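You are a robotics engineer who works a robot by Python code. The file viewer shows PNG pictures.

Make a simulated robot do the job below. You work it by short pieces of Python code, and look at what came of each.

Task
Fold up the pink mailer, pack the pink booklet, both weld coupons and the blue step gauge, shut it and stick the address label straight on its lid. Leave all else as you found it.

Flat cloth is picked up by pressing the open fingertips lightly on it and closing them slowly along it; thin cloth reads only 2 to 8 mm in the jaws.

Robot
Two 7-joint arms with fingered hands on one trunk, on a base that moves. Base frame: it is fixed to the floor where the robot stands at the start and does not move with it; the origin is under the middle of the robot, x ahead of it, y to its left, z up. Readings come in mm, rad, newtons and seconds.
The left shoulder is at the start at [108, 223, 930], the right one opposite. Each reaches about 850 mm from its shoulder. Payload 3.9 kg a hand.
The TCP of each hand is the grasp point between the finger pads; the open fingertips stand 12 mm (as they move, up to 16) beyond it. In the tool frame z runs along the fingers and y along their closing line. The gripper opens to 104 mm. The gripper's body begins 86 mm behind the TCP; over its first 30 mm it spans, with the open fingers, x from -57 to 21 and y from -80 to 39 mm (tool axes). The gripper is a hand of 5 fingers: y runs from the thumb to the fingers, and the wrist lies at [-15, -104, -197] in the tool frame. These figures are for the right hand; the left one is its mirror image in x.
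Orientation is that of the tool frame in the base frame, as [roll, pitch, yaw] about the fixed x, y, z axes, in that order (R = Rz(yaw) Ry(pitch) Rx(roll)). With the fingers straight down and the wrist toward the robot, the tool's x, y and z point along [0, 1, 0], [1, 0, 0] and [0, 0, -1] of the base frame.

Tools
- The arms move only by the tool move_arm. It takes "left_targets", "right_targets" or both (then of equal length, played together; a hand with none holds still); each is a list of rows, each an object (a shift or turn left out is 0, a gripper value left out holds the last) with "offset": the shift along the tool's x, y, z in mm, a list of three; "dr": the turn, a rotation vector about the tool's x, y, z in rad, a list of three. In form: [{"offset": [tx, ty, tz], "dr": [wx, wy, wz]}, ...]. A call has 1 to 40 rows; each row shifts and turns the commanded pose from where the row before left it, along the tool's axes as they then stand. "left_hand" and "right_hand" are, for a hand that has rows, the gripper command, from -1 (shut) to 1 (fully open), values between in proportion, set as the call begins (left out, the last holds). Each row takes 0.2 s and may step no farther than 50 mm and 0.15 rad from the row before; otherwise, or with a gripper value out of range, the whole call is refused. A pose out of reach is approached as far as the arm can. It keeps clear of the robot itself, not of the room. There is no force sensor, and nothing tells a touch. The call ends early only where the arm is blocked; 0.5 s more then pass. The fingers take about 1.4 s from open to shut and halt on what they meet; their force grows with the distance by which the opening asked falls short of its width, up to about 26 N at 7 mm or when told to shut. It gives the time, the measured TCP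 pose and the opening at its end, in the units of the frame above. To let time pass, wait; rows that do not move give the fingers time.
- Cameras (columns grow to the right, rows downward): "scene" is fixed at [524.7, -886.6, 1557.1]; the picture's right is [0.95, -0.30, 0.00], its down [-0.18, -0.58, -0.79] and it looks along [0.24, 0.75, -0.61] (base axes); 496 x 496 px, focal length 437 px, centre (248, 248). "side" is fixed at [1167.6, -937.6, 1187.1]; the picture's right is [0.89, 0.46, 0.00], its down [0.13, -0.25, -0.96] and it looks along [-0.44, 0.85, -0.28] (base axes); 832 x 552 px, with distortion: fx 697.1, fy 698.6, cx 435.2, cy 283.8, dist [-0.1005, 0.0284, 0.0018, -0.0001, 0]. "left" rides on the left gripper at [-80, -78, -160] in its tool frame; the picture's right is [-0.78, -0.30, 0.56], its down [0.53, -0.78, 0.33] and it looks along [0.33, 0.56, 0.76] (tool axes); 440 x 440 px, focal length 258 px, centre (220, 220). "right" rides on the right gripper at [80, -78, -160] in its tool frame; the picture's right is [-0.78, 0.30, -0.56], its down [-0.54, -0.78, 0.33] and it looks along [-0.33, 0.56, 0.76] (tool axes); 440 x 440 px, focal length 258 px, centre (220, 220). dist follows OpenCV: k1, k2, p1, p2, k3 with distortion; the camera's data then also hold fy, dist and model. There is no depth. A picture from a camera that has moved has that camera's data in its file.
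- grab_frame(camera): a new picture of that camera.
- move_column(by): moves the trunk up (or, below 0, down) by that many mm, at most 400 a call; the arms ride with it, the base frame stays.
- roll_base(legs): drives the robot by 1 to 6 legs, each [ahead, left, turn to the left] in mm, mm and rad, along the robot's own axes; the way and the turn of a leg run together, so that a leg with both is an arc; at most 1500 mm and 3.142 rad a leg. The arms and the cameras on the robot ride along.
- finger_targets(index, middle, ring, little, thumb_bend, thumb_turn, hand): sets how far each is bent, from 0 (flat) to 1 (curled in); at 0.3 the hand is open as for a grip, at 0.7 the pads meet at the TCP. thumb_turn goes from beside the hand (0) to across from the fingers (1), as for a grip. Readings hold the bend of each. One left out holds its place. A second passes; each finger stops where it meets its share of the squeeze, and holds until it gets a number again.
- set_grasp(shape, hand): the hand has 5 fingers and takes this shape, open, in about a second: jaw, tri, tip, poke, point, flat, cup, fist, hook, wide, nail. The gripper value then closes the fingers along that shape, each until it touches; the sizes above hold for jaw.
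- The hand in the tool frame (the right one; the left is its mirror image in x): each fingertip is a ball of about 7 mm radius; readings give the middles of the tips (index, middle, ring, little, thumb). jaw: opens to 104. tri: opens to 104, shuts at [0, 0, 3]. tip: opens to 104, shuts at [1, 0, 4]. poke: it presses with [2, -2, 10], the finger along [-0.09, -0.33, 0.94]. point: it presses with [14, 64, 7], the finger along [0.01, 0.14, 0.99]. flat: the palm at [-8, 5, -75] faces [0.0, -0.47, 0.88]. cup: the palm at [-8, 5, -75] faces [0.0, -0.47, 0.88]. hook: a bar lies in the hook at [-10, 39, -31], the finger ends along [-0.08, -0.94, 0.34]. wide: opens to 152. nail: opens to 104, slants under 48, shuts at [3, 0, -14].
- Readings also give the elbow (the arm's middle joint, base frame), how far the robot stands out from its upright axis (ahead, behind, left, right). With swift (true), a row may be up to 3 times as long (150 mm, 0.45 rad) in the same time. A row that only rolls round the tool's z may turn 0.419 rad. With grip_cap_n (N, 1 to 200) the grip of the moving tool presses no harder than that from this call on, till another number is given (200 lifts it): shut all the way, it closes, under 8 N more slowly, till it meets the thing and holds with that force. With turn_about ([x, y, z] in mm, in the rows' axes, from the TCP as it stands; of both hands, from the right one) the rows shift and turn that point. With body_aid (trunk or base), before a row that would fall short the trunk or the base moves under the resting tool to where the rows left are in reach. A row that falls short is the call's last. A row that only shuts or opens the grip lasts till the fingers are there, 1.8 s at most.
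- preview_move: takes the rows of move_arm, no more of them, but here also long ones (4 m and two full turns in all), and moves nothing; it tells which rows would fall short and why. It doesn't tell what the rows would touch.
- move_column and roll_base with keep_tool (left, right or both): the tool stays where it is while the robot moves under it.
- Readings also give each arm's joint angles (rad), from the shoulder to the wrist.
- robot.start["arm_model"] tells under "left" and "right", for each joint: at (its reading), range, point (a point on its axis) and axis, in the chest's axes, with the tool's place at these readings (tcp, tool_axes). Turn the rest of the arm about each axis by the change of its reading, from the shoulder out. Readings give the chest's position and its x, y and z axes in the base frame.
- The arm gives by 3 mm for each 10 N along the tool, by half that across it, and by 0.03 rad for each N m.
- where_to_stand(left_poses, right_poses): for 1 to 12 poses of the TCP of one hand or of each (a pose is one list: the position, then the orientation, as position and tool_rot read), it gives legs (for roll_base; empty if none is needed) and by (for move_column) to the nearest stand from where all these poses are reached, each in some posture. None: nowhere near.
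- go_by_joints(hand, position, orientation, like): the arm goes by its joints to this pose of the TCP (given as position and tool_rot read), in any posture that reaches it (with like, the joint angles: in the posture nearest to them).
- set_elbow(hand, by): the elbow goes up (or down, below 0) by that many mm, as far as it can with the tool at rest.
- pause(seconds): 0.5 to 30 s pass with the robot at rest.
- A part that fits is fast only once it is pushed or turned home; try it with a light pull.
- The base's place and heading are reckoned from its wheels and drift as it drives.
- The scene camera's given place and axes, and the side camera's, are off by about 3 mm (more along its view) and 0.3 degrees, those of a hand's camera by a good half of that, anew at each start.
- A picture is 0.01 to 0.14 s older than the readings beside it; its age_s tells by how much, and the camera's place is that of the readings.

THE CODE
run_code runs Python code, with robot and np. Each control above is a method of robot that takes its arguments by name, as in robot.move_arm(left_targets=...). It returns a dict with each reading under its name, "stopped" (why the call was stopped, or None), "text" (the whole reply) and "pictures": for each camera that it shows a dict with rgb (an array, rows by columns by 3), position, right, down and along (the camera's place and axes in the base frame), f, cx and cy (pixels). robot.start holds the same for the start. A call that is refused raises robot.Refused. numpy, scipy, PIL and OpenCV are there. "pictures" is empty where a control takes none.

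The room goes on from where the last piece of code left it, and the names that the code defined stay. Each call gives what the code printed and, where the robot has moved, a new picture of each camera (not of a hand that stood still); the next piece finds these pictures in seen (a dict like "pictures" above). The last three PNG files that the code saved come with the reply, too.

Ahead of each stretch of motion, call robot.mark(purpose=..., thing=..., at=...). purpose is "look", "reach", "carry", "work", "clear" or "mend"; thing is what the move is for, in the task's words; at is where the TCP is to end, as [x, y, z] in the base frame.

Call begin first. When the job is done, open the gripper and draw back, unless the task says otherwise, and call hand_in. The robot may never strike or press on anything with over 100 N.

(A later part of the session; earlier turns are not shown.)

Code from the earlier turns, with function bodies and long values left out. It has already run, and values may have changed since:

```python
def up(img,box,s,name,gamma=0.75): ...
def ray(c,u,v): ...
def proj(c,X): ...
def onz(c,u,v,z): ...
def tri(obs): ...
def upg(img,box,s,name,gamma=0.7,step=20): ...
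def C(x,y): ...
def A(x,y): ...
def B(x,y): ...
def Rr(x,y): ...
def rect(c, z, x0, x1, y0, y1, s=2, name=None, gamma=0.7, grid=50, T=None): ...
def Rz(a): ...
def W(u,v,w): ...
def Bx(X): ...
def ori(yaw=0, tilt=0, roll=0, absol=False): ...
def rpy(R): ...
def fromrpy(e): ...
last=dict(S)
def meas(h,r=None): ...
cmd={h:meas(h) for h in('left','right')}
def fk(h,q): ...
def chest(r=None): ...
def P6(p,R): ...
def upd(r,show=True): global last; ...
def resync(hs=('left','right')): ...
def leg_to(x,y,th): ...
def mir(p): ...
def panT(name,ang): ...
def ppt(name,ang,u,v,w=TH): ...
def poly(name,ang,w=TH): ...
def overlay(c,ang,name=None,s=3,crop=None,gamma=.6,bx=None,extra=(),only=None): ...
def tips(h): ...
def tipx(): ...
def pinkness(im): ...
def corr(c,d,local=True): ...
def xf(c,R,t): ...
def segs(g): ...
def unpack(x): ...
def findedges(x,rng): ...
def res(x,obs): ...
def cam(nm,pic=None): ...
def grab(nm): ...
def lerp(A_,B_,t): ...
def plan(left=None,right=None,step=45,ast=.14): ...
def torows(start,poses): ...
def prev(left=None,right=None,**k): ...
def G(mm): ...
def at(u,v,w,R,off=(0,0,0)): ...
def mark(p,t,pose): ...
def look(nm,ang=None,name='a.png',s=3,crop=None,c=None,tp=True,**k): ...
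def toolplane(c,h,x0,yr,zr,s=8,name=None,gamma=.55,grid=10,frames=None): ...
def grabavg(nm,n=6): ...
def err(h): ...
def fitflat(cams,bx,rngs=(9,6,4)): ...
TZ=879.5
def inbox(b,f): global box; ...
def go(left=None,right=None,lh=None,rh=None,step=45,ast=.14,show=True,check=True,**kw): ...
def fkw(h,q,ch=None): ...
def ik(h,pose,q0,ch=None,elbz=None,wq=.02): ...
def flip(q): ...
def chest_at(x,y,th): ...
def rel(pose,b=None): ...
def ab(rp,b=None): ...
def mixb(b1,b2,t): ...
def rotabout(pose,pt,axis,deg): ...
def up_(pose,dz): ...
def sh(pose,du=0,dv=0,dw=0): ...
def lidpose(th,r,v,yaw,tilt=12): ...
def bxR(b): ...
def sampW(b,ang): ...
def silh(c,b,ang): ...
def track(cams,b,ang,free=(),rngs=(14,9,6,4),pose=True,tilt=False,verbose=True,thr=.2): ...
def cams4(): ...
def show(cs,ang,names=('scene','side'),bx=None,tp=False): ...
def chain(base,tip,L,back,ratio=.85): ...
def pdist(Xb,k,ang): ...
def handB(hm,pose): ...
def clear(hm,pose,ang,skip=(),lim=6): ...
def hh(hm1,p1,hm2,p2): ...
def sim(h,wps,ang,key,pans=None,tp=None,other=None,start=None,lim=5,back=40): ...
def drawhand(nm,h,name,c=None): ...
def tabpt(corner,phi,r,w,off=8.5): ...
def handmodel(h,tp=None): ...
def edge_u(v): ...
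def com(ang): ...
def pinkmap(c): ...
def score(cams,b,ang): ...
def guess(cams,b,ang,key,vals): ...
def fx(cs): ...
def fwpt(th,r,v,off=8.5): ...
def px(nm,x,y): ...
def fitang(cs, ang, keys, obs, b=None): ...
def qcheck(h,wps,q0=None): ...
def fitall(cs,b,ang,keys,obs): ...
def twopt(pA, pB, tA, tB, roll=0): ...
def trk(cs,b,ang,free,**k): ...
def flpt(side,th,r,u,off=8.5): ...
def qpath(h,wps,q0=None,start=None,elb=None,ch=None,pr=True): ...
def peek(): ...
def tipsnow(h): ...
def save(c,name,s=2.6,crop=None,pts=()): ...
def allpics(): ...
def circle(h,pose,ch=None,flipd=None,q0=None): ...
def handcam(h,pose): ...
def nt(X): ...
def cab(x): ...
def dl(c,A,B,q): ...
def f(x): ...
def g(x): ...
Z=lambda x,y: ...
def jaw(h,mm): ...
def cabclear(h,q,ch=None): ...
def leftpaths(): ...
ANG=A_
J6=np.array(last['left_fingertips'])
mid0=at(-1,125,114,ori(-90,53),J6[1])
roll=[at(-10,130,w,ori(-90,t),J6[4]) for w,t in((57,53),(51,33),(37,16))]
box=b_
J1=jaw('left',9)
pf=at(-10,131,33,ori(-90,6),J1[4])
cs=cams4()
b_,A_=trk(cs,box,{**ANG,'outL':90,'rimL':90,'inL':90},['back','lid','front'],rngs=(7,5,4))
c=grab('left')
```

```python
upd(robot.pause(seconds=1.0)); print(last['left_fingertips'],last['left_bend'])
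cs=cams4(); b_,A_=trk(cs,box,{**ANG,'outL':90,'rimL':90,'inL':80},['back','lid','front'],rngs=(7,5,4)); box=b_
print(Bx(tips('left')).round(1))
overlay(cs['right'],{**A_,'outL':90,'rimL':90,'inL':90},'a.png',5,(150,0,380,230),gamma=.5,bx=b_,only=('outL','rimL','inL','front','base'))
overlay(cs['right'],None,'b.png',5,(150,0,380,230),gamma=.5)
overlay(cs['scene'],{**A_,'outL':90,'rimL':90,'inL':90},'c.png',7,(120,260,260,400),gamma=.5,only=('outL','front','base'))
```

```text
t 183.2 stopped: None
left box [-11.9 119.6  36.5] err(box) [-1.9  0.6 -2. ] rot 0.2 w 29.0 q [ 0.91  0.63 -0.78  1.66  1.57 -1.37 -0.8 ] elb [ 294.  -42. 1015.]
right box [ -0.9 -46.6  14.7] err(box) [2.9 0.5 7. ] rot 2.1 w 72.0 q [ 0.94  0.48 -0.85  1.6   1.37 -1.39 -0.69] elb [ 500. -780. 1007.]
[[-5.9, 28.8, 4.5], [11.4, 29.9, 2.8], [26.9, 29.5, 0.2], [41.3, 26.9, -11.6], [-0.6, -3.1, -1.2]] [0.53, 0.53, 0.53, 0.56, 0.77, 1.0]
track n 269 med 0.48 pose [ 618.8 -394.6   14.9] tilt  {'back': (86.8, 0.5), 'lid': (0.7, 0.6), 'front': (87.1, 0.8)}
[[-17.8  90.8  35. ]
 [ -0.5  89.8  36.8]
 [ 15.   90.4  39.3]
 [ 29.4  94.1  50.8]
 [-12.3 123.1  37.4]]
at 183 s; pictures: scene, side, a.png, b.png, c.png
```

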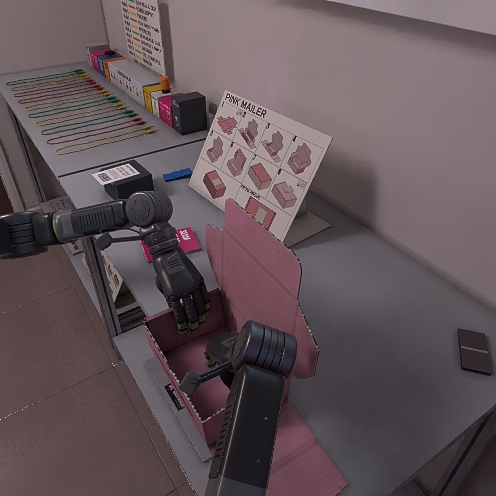

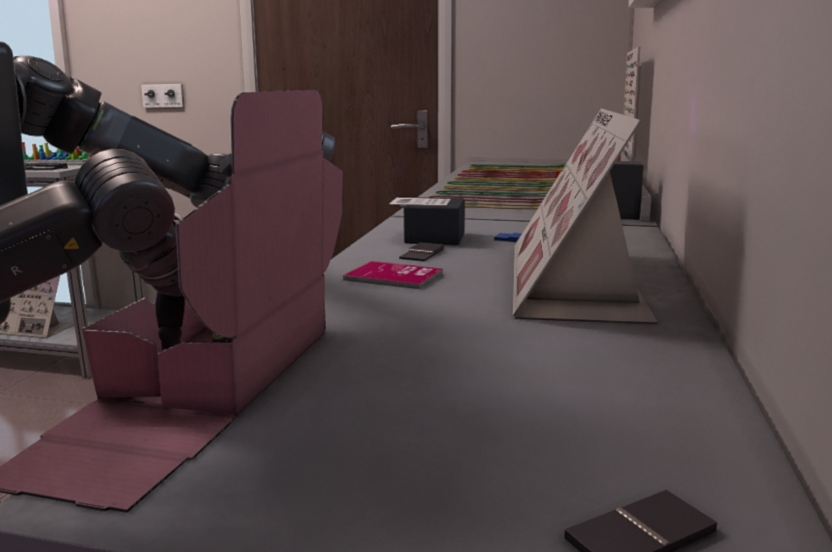

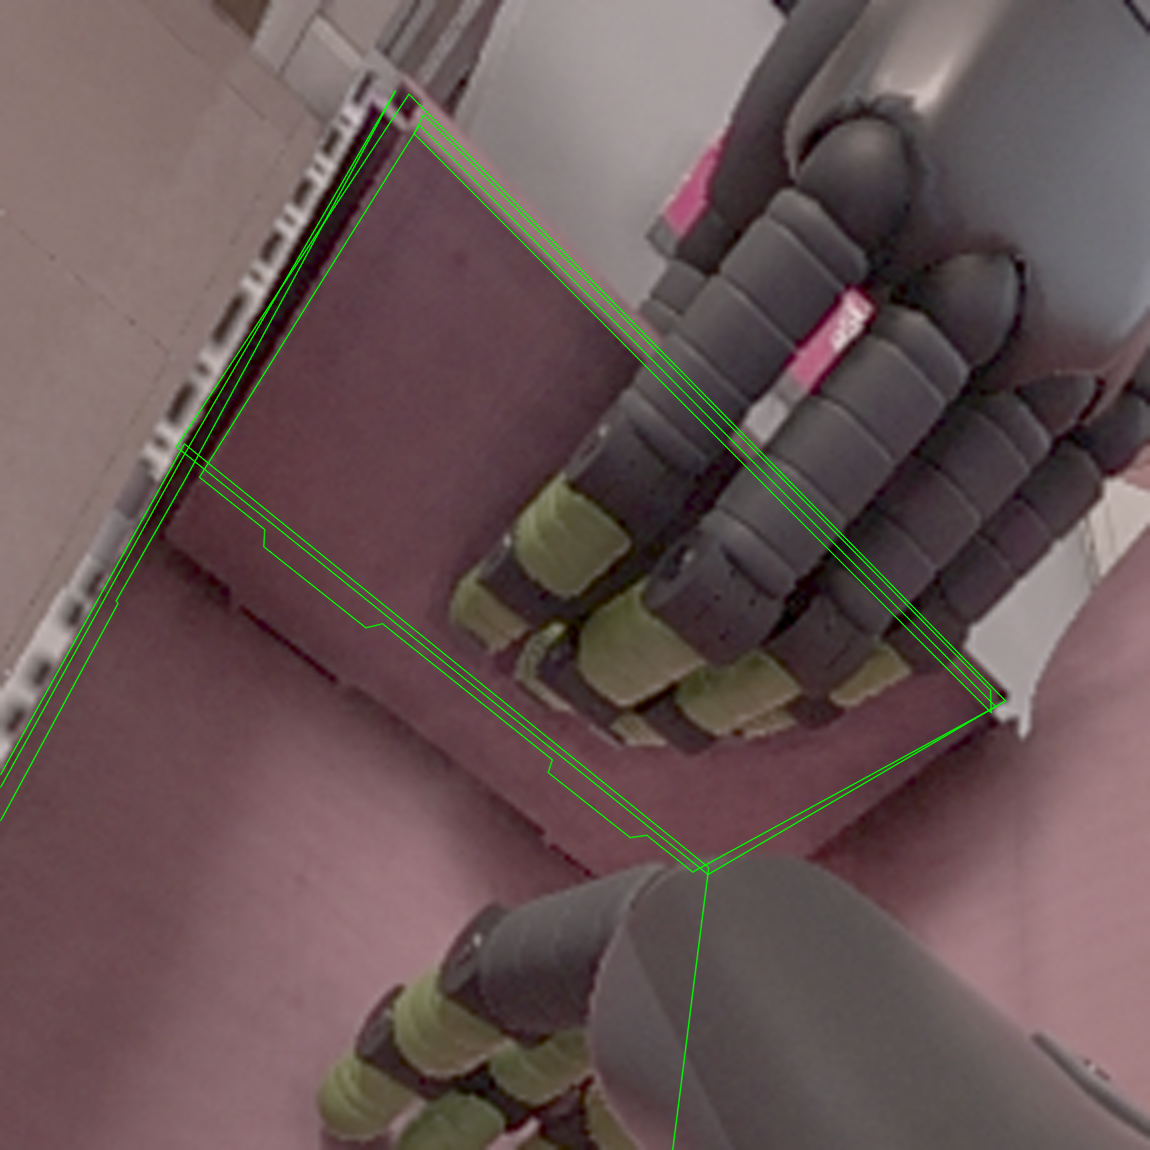

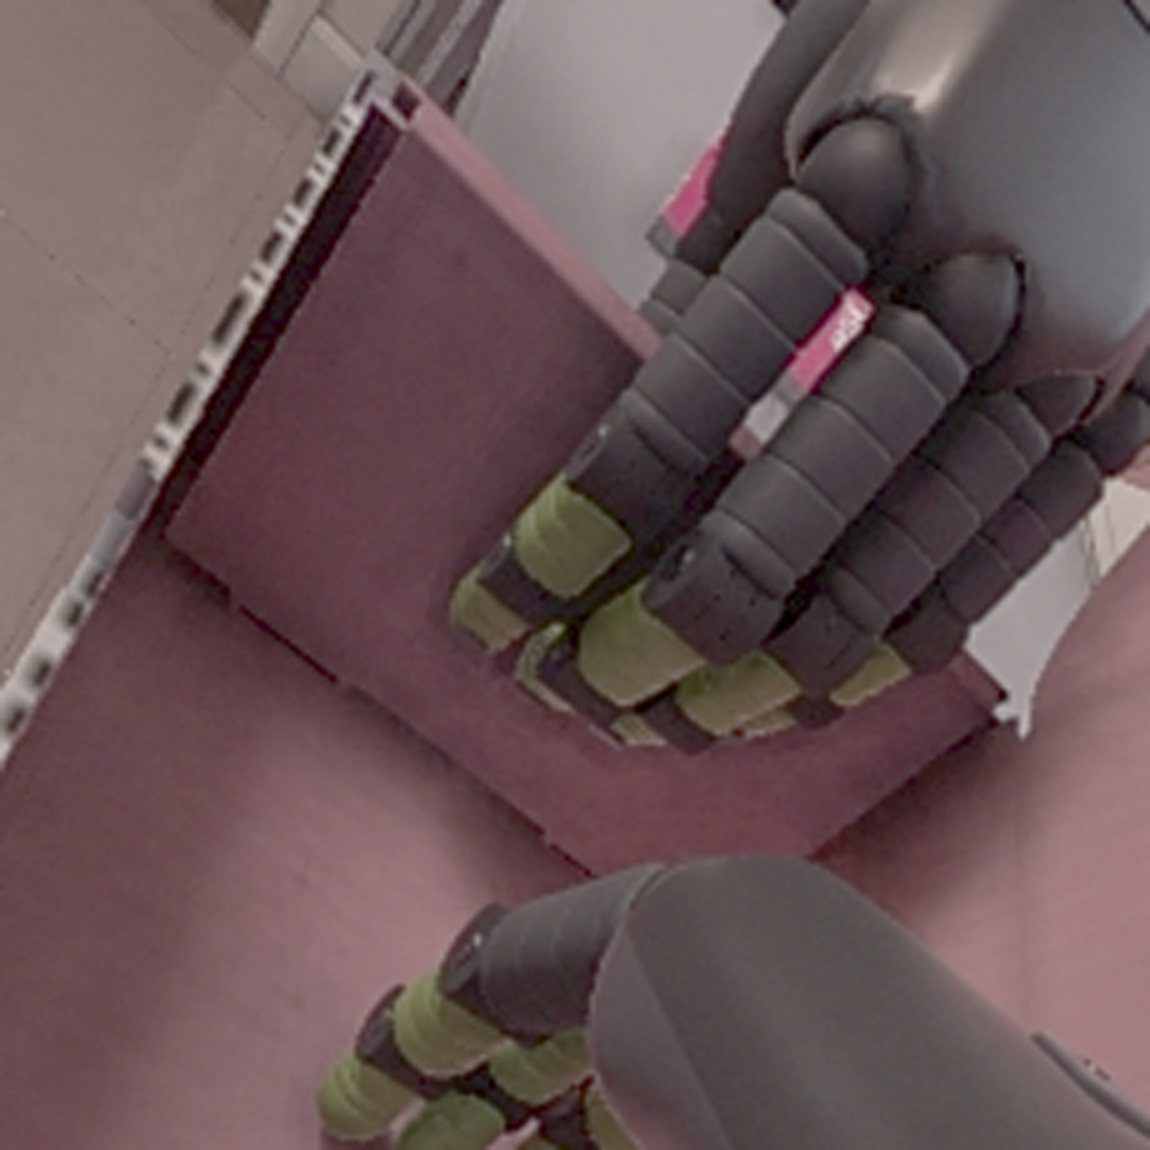

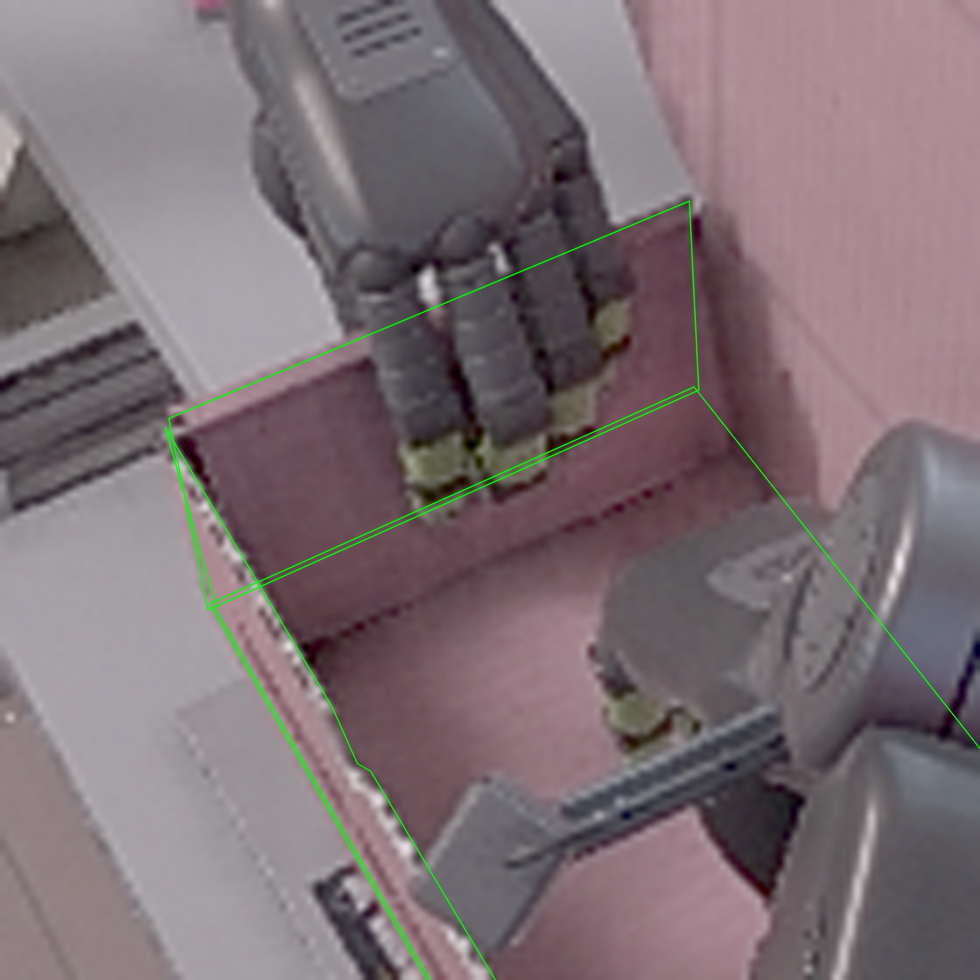

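```python
th_=np.array(last['left_fingertips'][4])
pl=at(-10,123,20,ori(-90,1),th_)
mark('work','left side wall of the pink mailer, locked',pl)
upd(robot.finger_targets(index=.45,middle=.45,ring=.45,little=.45,hand='left'),False); print(last['left_fingertips'],last['left_bend'])
go(left=[pl],step=8); print(Bx(tips('left')).round(1))
c0=grab('right')
upd(robot.finger_targets(index=.7,middle=.7,ring=.7,little=.6,hand='left')); print(last['left_fingertips'],last['left_bend']); print(Bx(tips('left')).round(1))
overlay(c0,None,'a.png',5,(150,0,380,230),gamma=.5)
overlay(grab('right'),None,'b.png',5,(150,0,380,230),gamma=.5)
```

```text
[[-6.8, 36.2, 3.5], [11.0, 36.4, 4.2], [26.5, 40.4, -0.5], [42.0, 38.9, -11.7], [-1.5, -5.4, 0.7]] [0.47, 0.47, 0.45, 0.46, 0.65, 1.0]
t 185.8 stopped: None
left box [-11.2 119.8  17.7] err(box) [-1.8 -0.  -1.2] rot 0.3 w 27.7 q [ 0.92  0.61 -0.84  1.65  1.5  -1.39 -0.78] elb [ 303.  -45. 1016.]
right box [ -1.7 -46.5  16.4] err(box) [2.1 0.3 8.7] rot 2.1 w 72.4 q [ 0.94  0.48 -0.85  1.6   1.37 -1.39 -0.69] elb [ 499. -784. 1005.]
[[-18.7  81.5  14.3]
 [ -0.9  81.7  15.3]
 [ 15.1  79.3  19. ]
 [ 31.6  78.9  30.4]
 [-12.7 125.2  16.9]]
t 187.2 stopped: None
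left box [-11.8 116.4  19.4] err(box) [-2.4 -3.5  0.5] rot 1.3 w 25.6 q [ 0.92  0.61 -0.83  1.65  1.51 -1.39 -0.79] elb [ 301.  -48. 1014.]
right box [ -1.8 -47.6  15.5] err(box) [ 2.  -0.7  7.8] rot 2.2 w 72.7 q [ 0.94  0.48 -0.85  1.6   1.37 -1.39 -0.69] elb [ 499. -784. 1005.]
[[-5.0, 32.1, 5.4], [13.9, 33.0, 9.5], [33.9, 30.9, 5.0], [45.3, 28.2, -11.4], [-1.9, -8.6, 0.7]] [0.5, 0.47, 0.5, 0.54, 0.65, 1.0]
[[-17.3  84.2  15. ]
 [  1.6  82.8  11. ]
 [ 21.6  84.7  15.5]
 [ 33.   87.7  31.8]
 [-13.5 125.   18.4]]
at 187 s; pictures: scene, left, side, a.png, b.png
```

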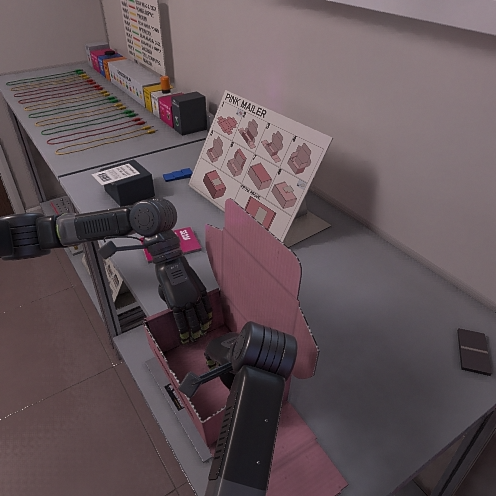

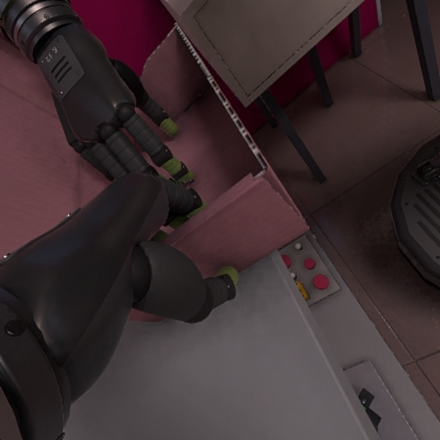

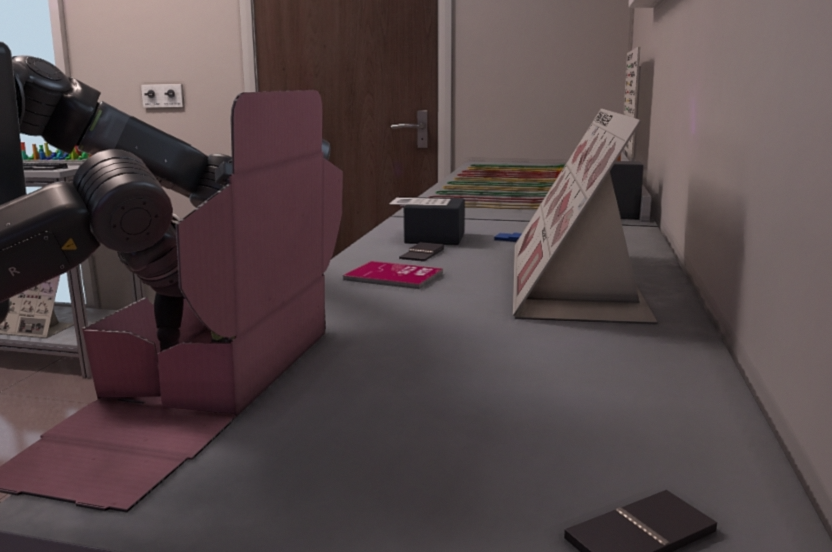

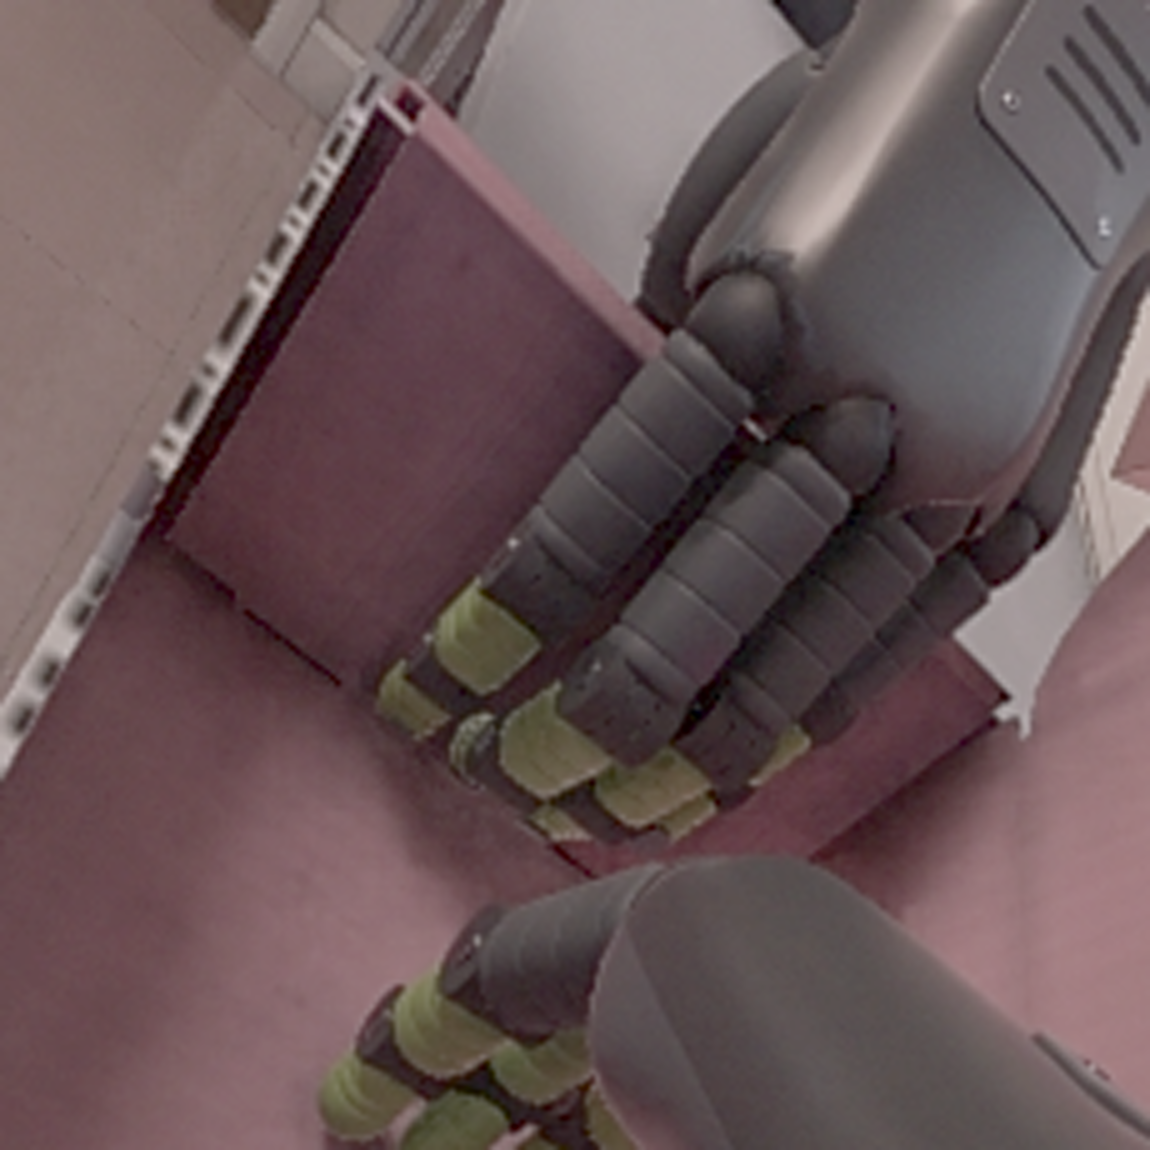

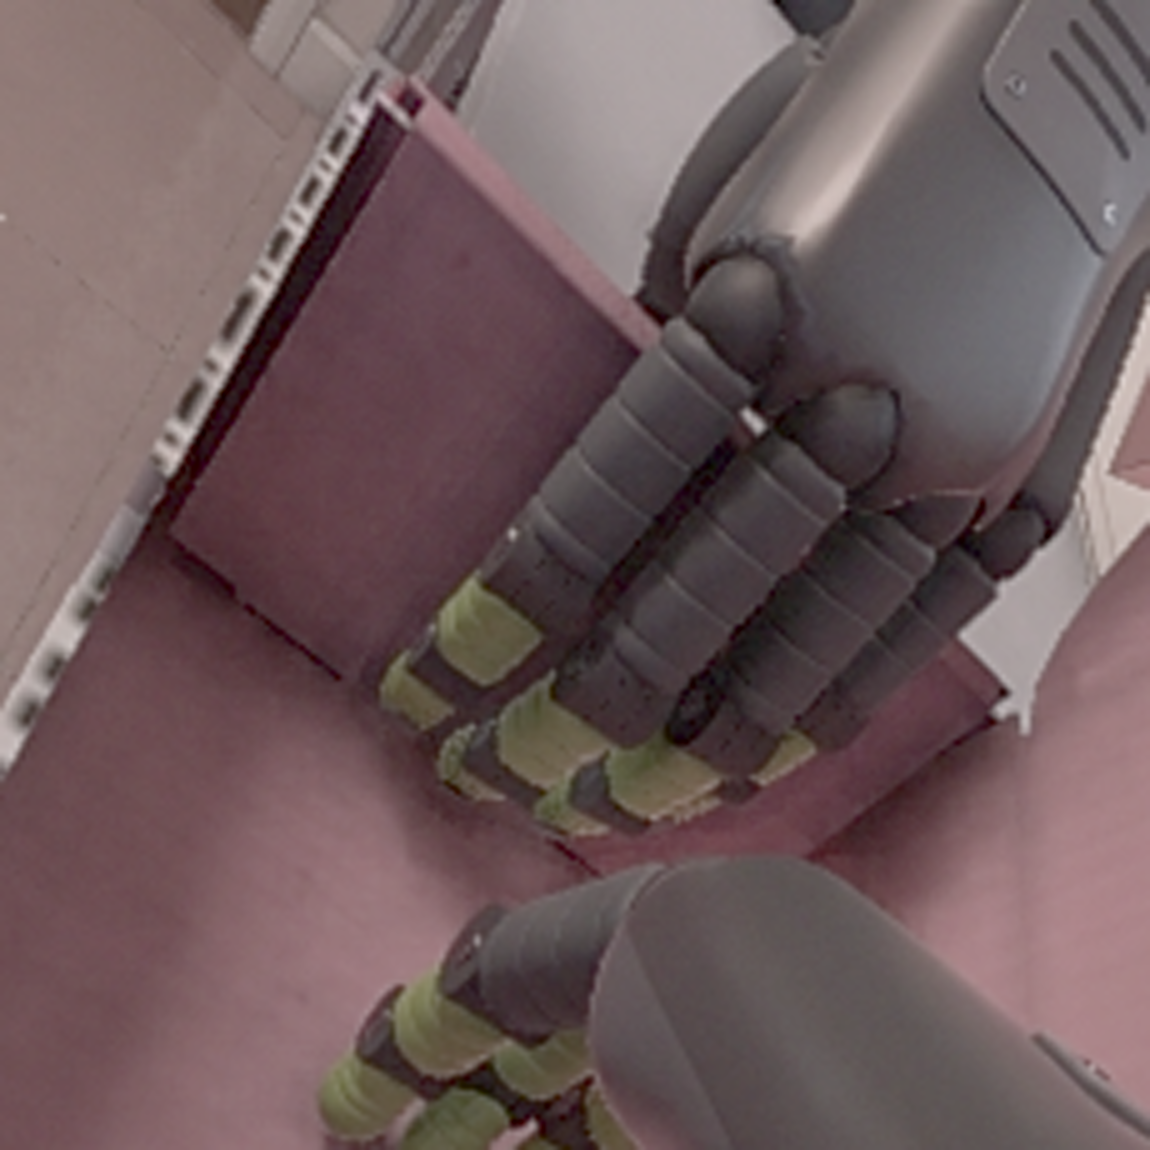

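```python
cs=cams4(); print(tipsnow('left').round(0))
overlay(cs['right'],None,'a.png',12,(170,80,240,160),gamma=.45)
overlay(cs['scene'],None,'b.png',14,(135,300,235,375),gamma=.45)
overlay(cs['left'],None,'c.png',8,(200,150,330,290),gamma=.45)
Zr=lambda x,y:(150+(x+.5)/5-.5,(y+.5)/5-.5)
for nm,p in {'corner':(171,533),'tabA':(238,598),'tabB':(341,682),'tabC':(553,842)}.items():
    print(nm,[Bx(onz(cs['right'],*Zr(*p),TZ+w)).round(1) for w in(2,6,10)])
```

```text
[[-7. 31.  7.]
 [12. 32. 12.]
 [31. 30.  7.]
 [42. 28. -9.]
 [-4. -9.  3.]]
corner [array([-71.4,  94.8,   2. ]), array([-71.8,  89.9,   6. ]), array([-72.1,  85. ,  10. ])]
tabA [array([-54.5,  91.7,   2. ]), array([-55.3,  86.8,   6. ]), array([-56.1,  82. ,  10. ])]
tabB [array([-28.5,  90.4,   2. ]), array([-29.9,  85.6,   6. ]), array([-31.3,  80.8,  10. ])]
tabC [array([30.9, 91. ,  2. ]), array([28.2, 86.2,  6. ]), array([25.4, 81.4, 10. ])]
at 187 s; pictures: scene, side, a.png, b.png, c.png
```

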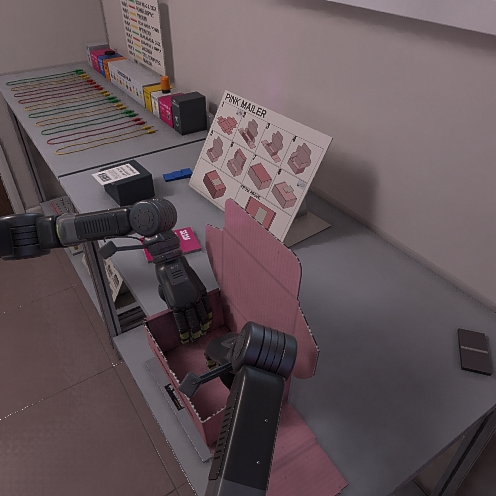

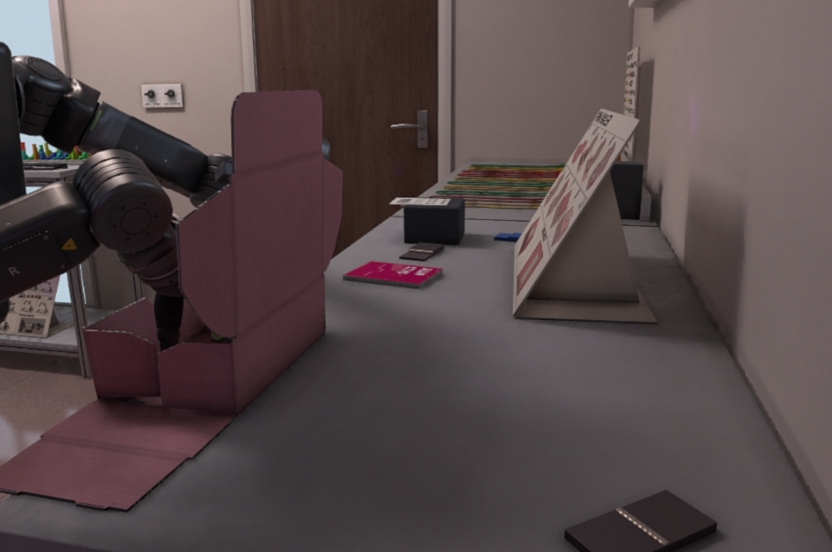

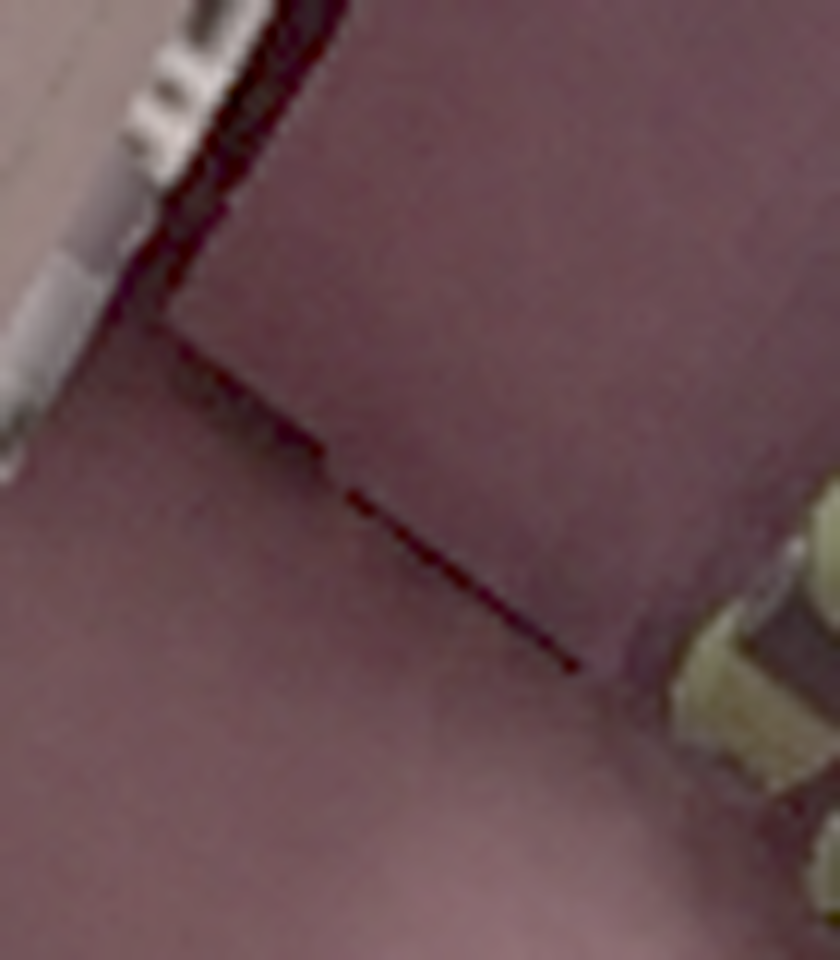

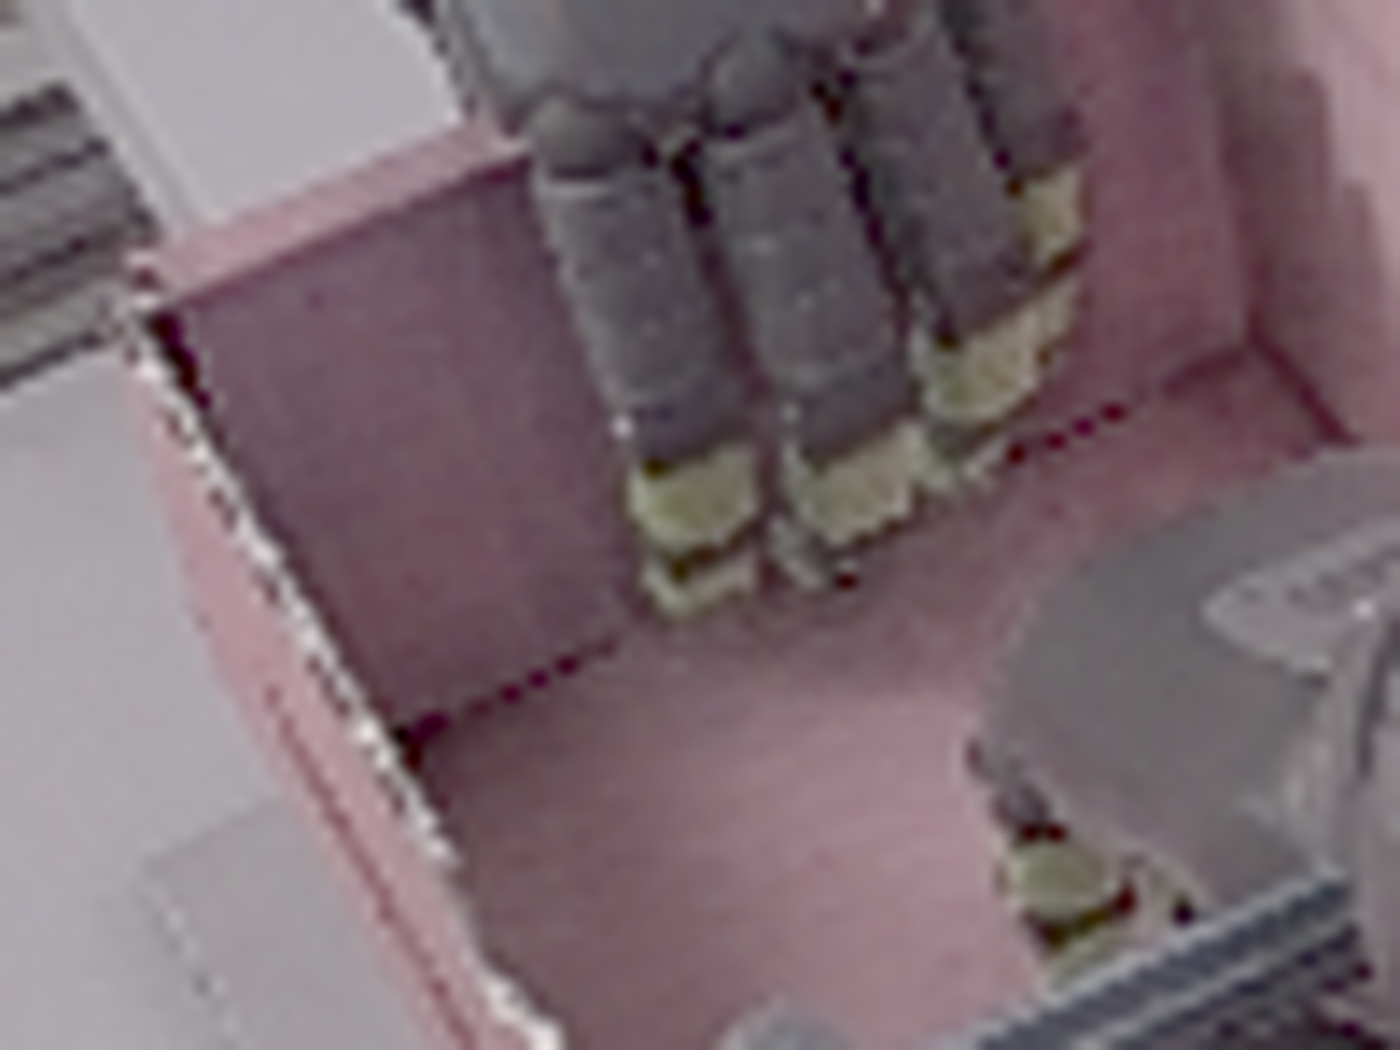

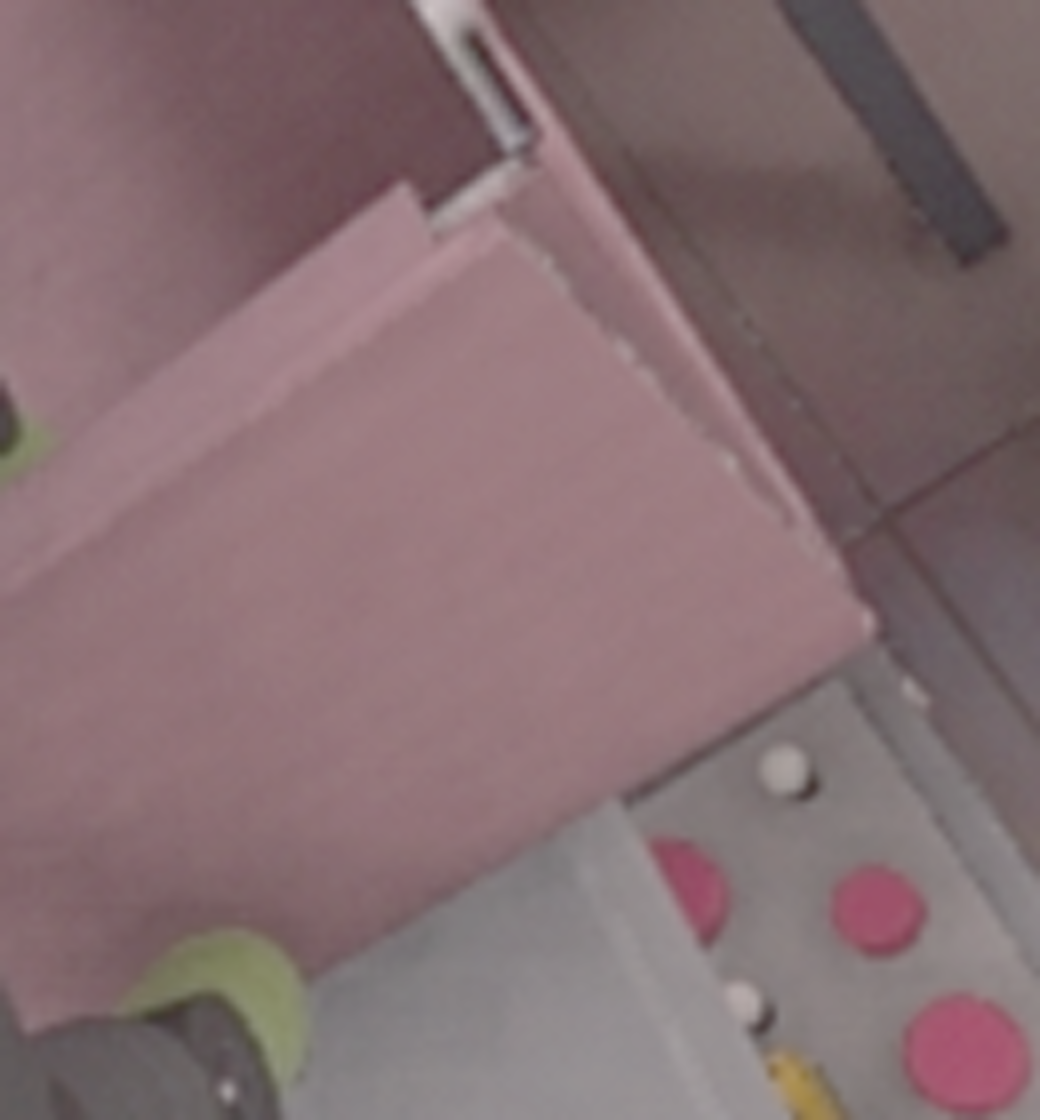

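```python
p1=rotabout(cmd['left'],(-12,118,18),(-1,0,0),14)
print(Bx(np.array(last['left_fingertips'])@p1[1].T+p1[0]).round(1))
mark('work','left side wall of the pink mailer, locked',p1)
go(left=[p1,p1,p1],ast=.05); print(last['left_fingertips'],last['left_bend']); print(Bx(tips('left')).round(1))
overlay(grab('right'),None,'b.png',5,(150,0,380,230),gamma=.5)
```

```text
[[-14.4  87.6  21.5]
 [  4.5  85.7  17.7]
 [ 24.5  88.9  21.5]
 [ 35.9  95.7  36.7]
 [-11.3 128.2  15.5]]
t 188.7 stopped: None
left box [-12.6 117.6  16.8] err(box) [-3.2 -2.4 -1.6] rot 1.5 w 22.0 q [ 0.8   0.64 -0.72  1.61  1.67 -1.3  -0.97] elb [276. -45. 995.]
right box [  0.  -45.9  13.5] err(box) [3.8 1.  5.8] rot 2.2 w 72.3 q [ 0.94  0.48 -0.85  1.6   1.37 -1.39 -0.69] elb [ 499. -784. 1005.]
[[-6.4, 29.4, 5.1], [15.4, 26.9, 11.3], [34.3, 26.8, 4.4], [43.4, 25.4, -11.8], [-1.2, -8.2, -0.3]] [0.52, 0.5, 0.53, 0.58, 0.64, 1.0]
[[-19.7  88.   19.2]
 [  2.1  88.4  12.6]
 [ 21.1  89.7  19.2]
 [ 30.3  94.9  34.5]
 [-13.6 125.6  15. ]]
at 189 s; pictures: scene, left, side, b.png
```

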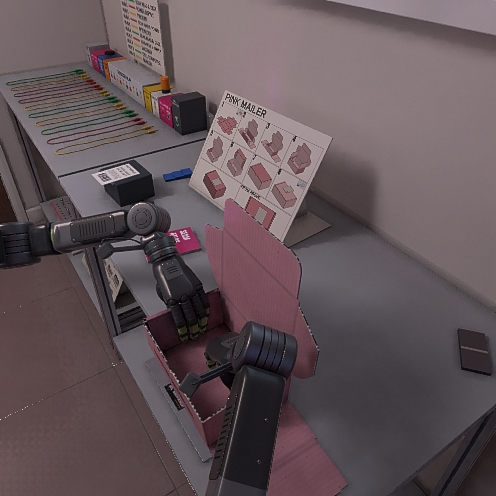

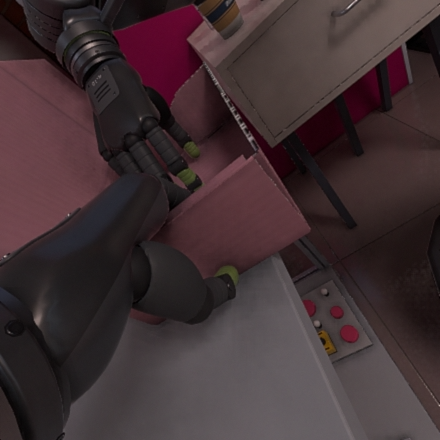

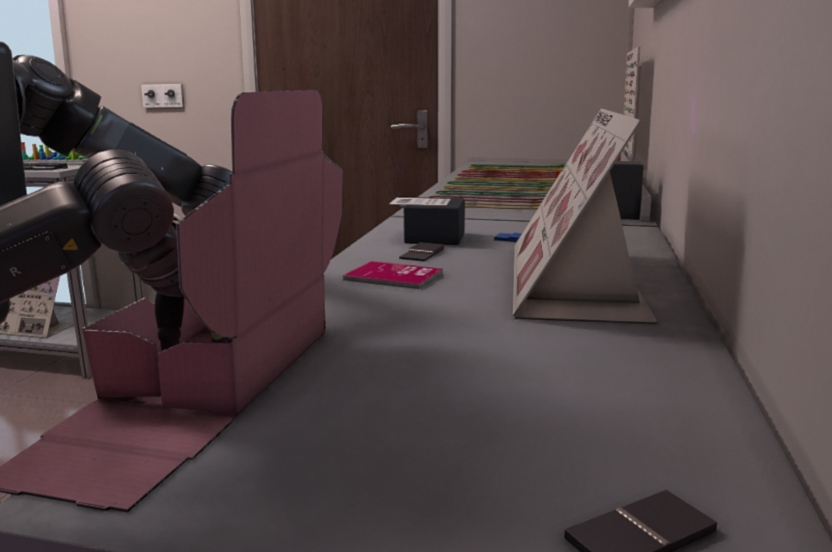

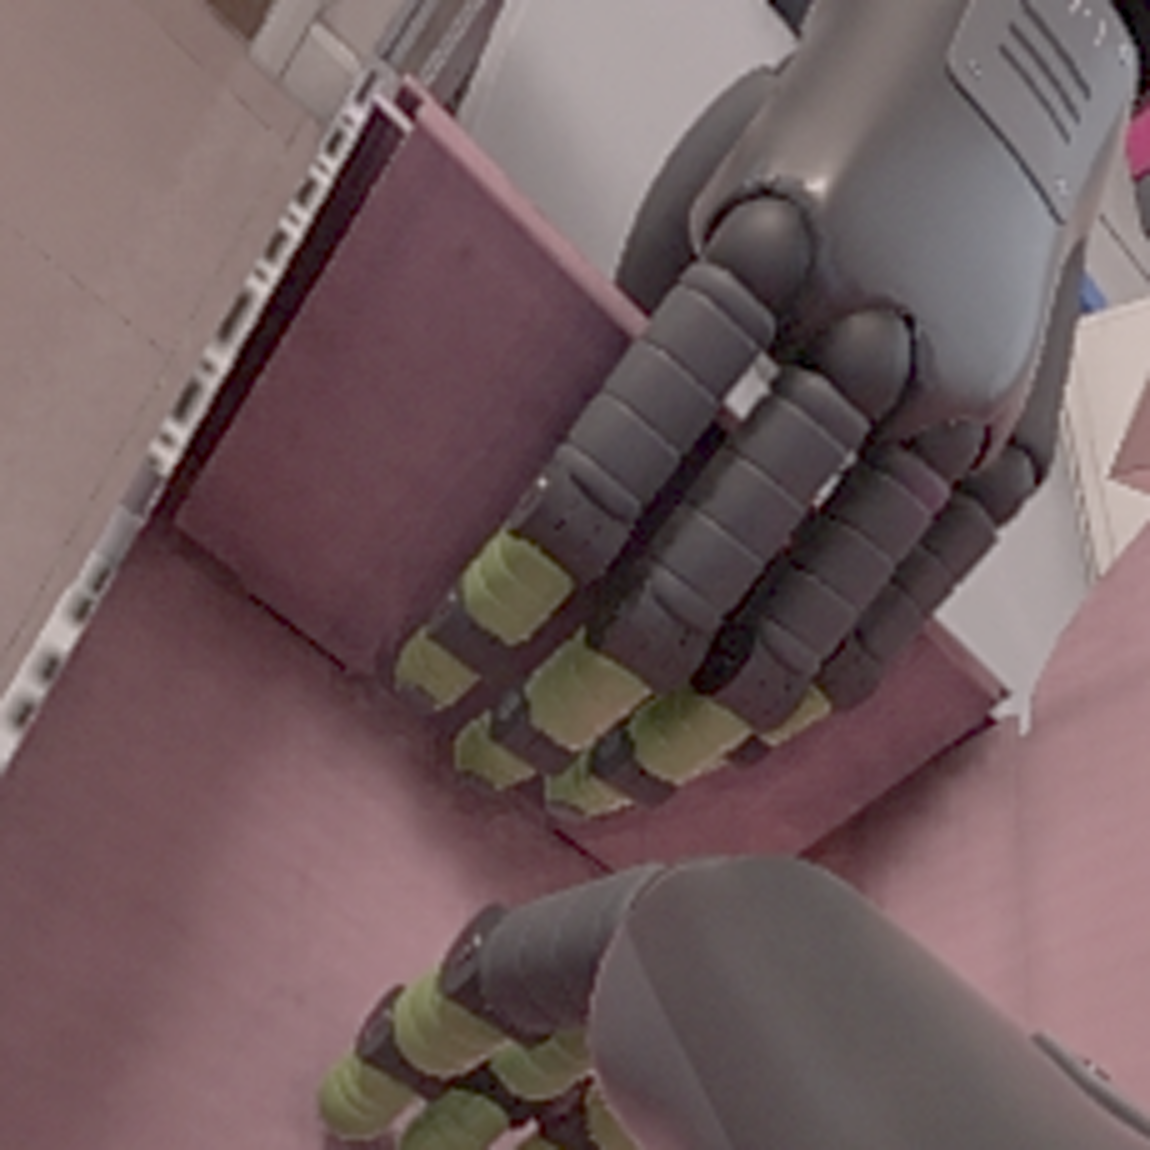

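```python
print(tipsnow('left').round(0))
p2=up_(rotabout(cmd['left'],(-12,125,16),(-1,0,0),12),2)
go(left=[p2,p2,p2,p2],ast=.04); print(last['left_fingertips'],last['left_bend']); print(Bx(tips('left')).round(1))
overlay(grab('right'),None,'b.png',5,(150,0,380,230),gamma=.5)
```

```text
[[ -9.  28.   6.]
 [ 12.  26.  13.]
 [ 32.  25.   6.]
 [ 40.  24. -10.]
 [ -3.  -8.   2.]]
t 191.0 stopped: None
left box [-15.1 116.8  22.5] err(box) [-5.7 -3.8  1.1] rot 2.0 w 25.4 q [ 0.71  0.65 -0.64  1.57  1.83 -1.24 -1.12] elb [257. -42. 980.]
right box [ -0.2 -45.5  13.8] err(box) [3.6 1.4 6.1] rot 2.2 w 72.5 q [ 0.94  0.48 -0.85  1.6   1.37 -1.38 -0.69] elb [ 499. -783. 1010.]
[[-5.5, 27.8, 5.4], [17.4, 19.8, 13.6], [34.7, 19.5, 4.6], [45.3, 22.7, -11.7], [-1.8, -12.1, 1.8]] [0.53, 0.53, 0.57, 0.59, 0.62, 1.0]
[[-21.2  89.5  29.5]
 [  1.8  92.8  18.9]
 [ 19.1  96.6  27. ]
 [ 29.7 100.5  43.2]
 [-16.7 127.   15.7]]
at 191 s; pictures: scene, left, side, b.png
```

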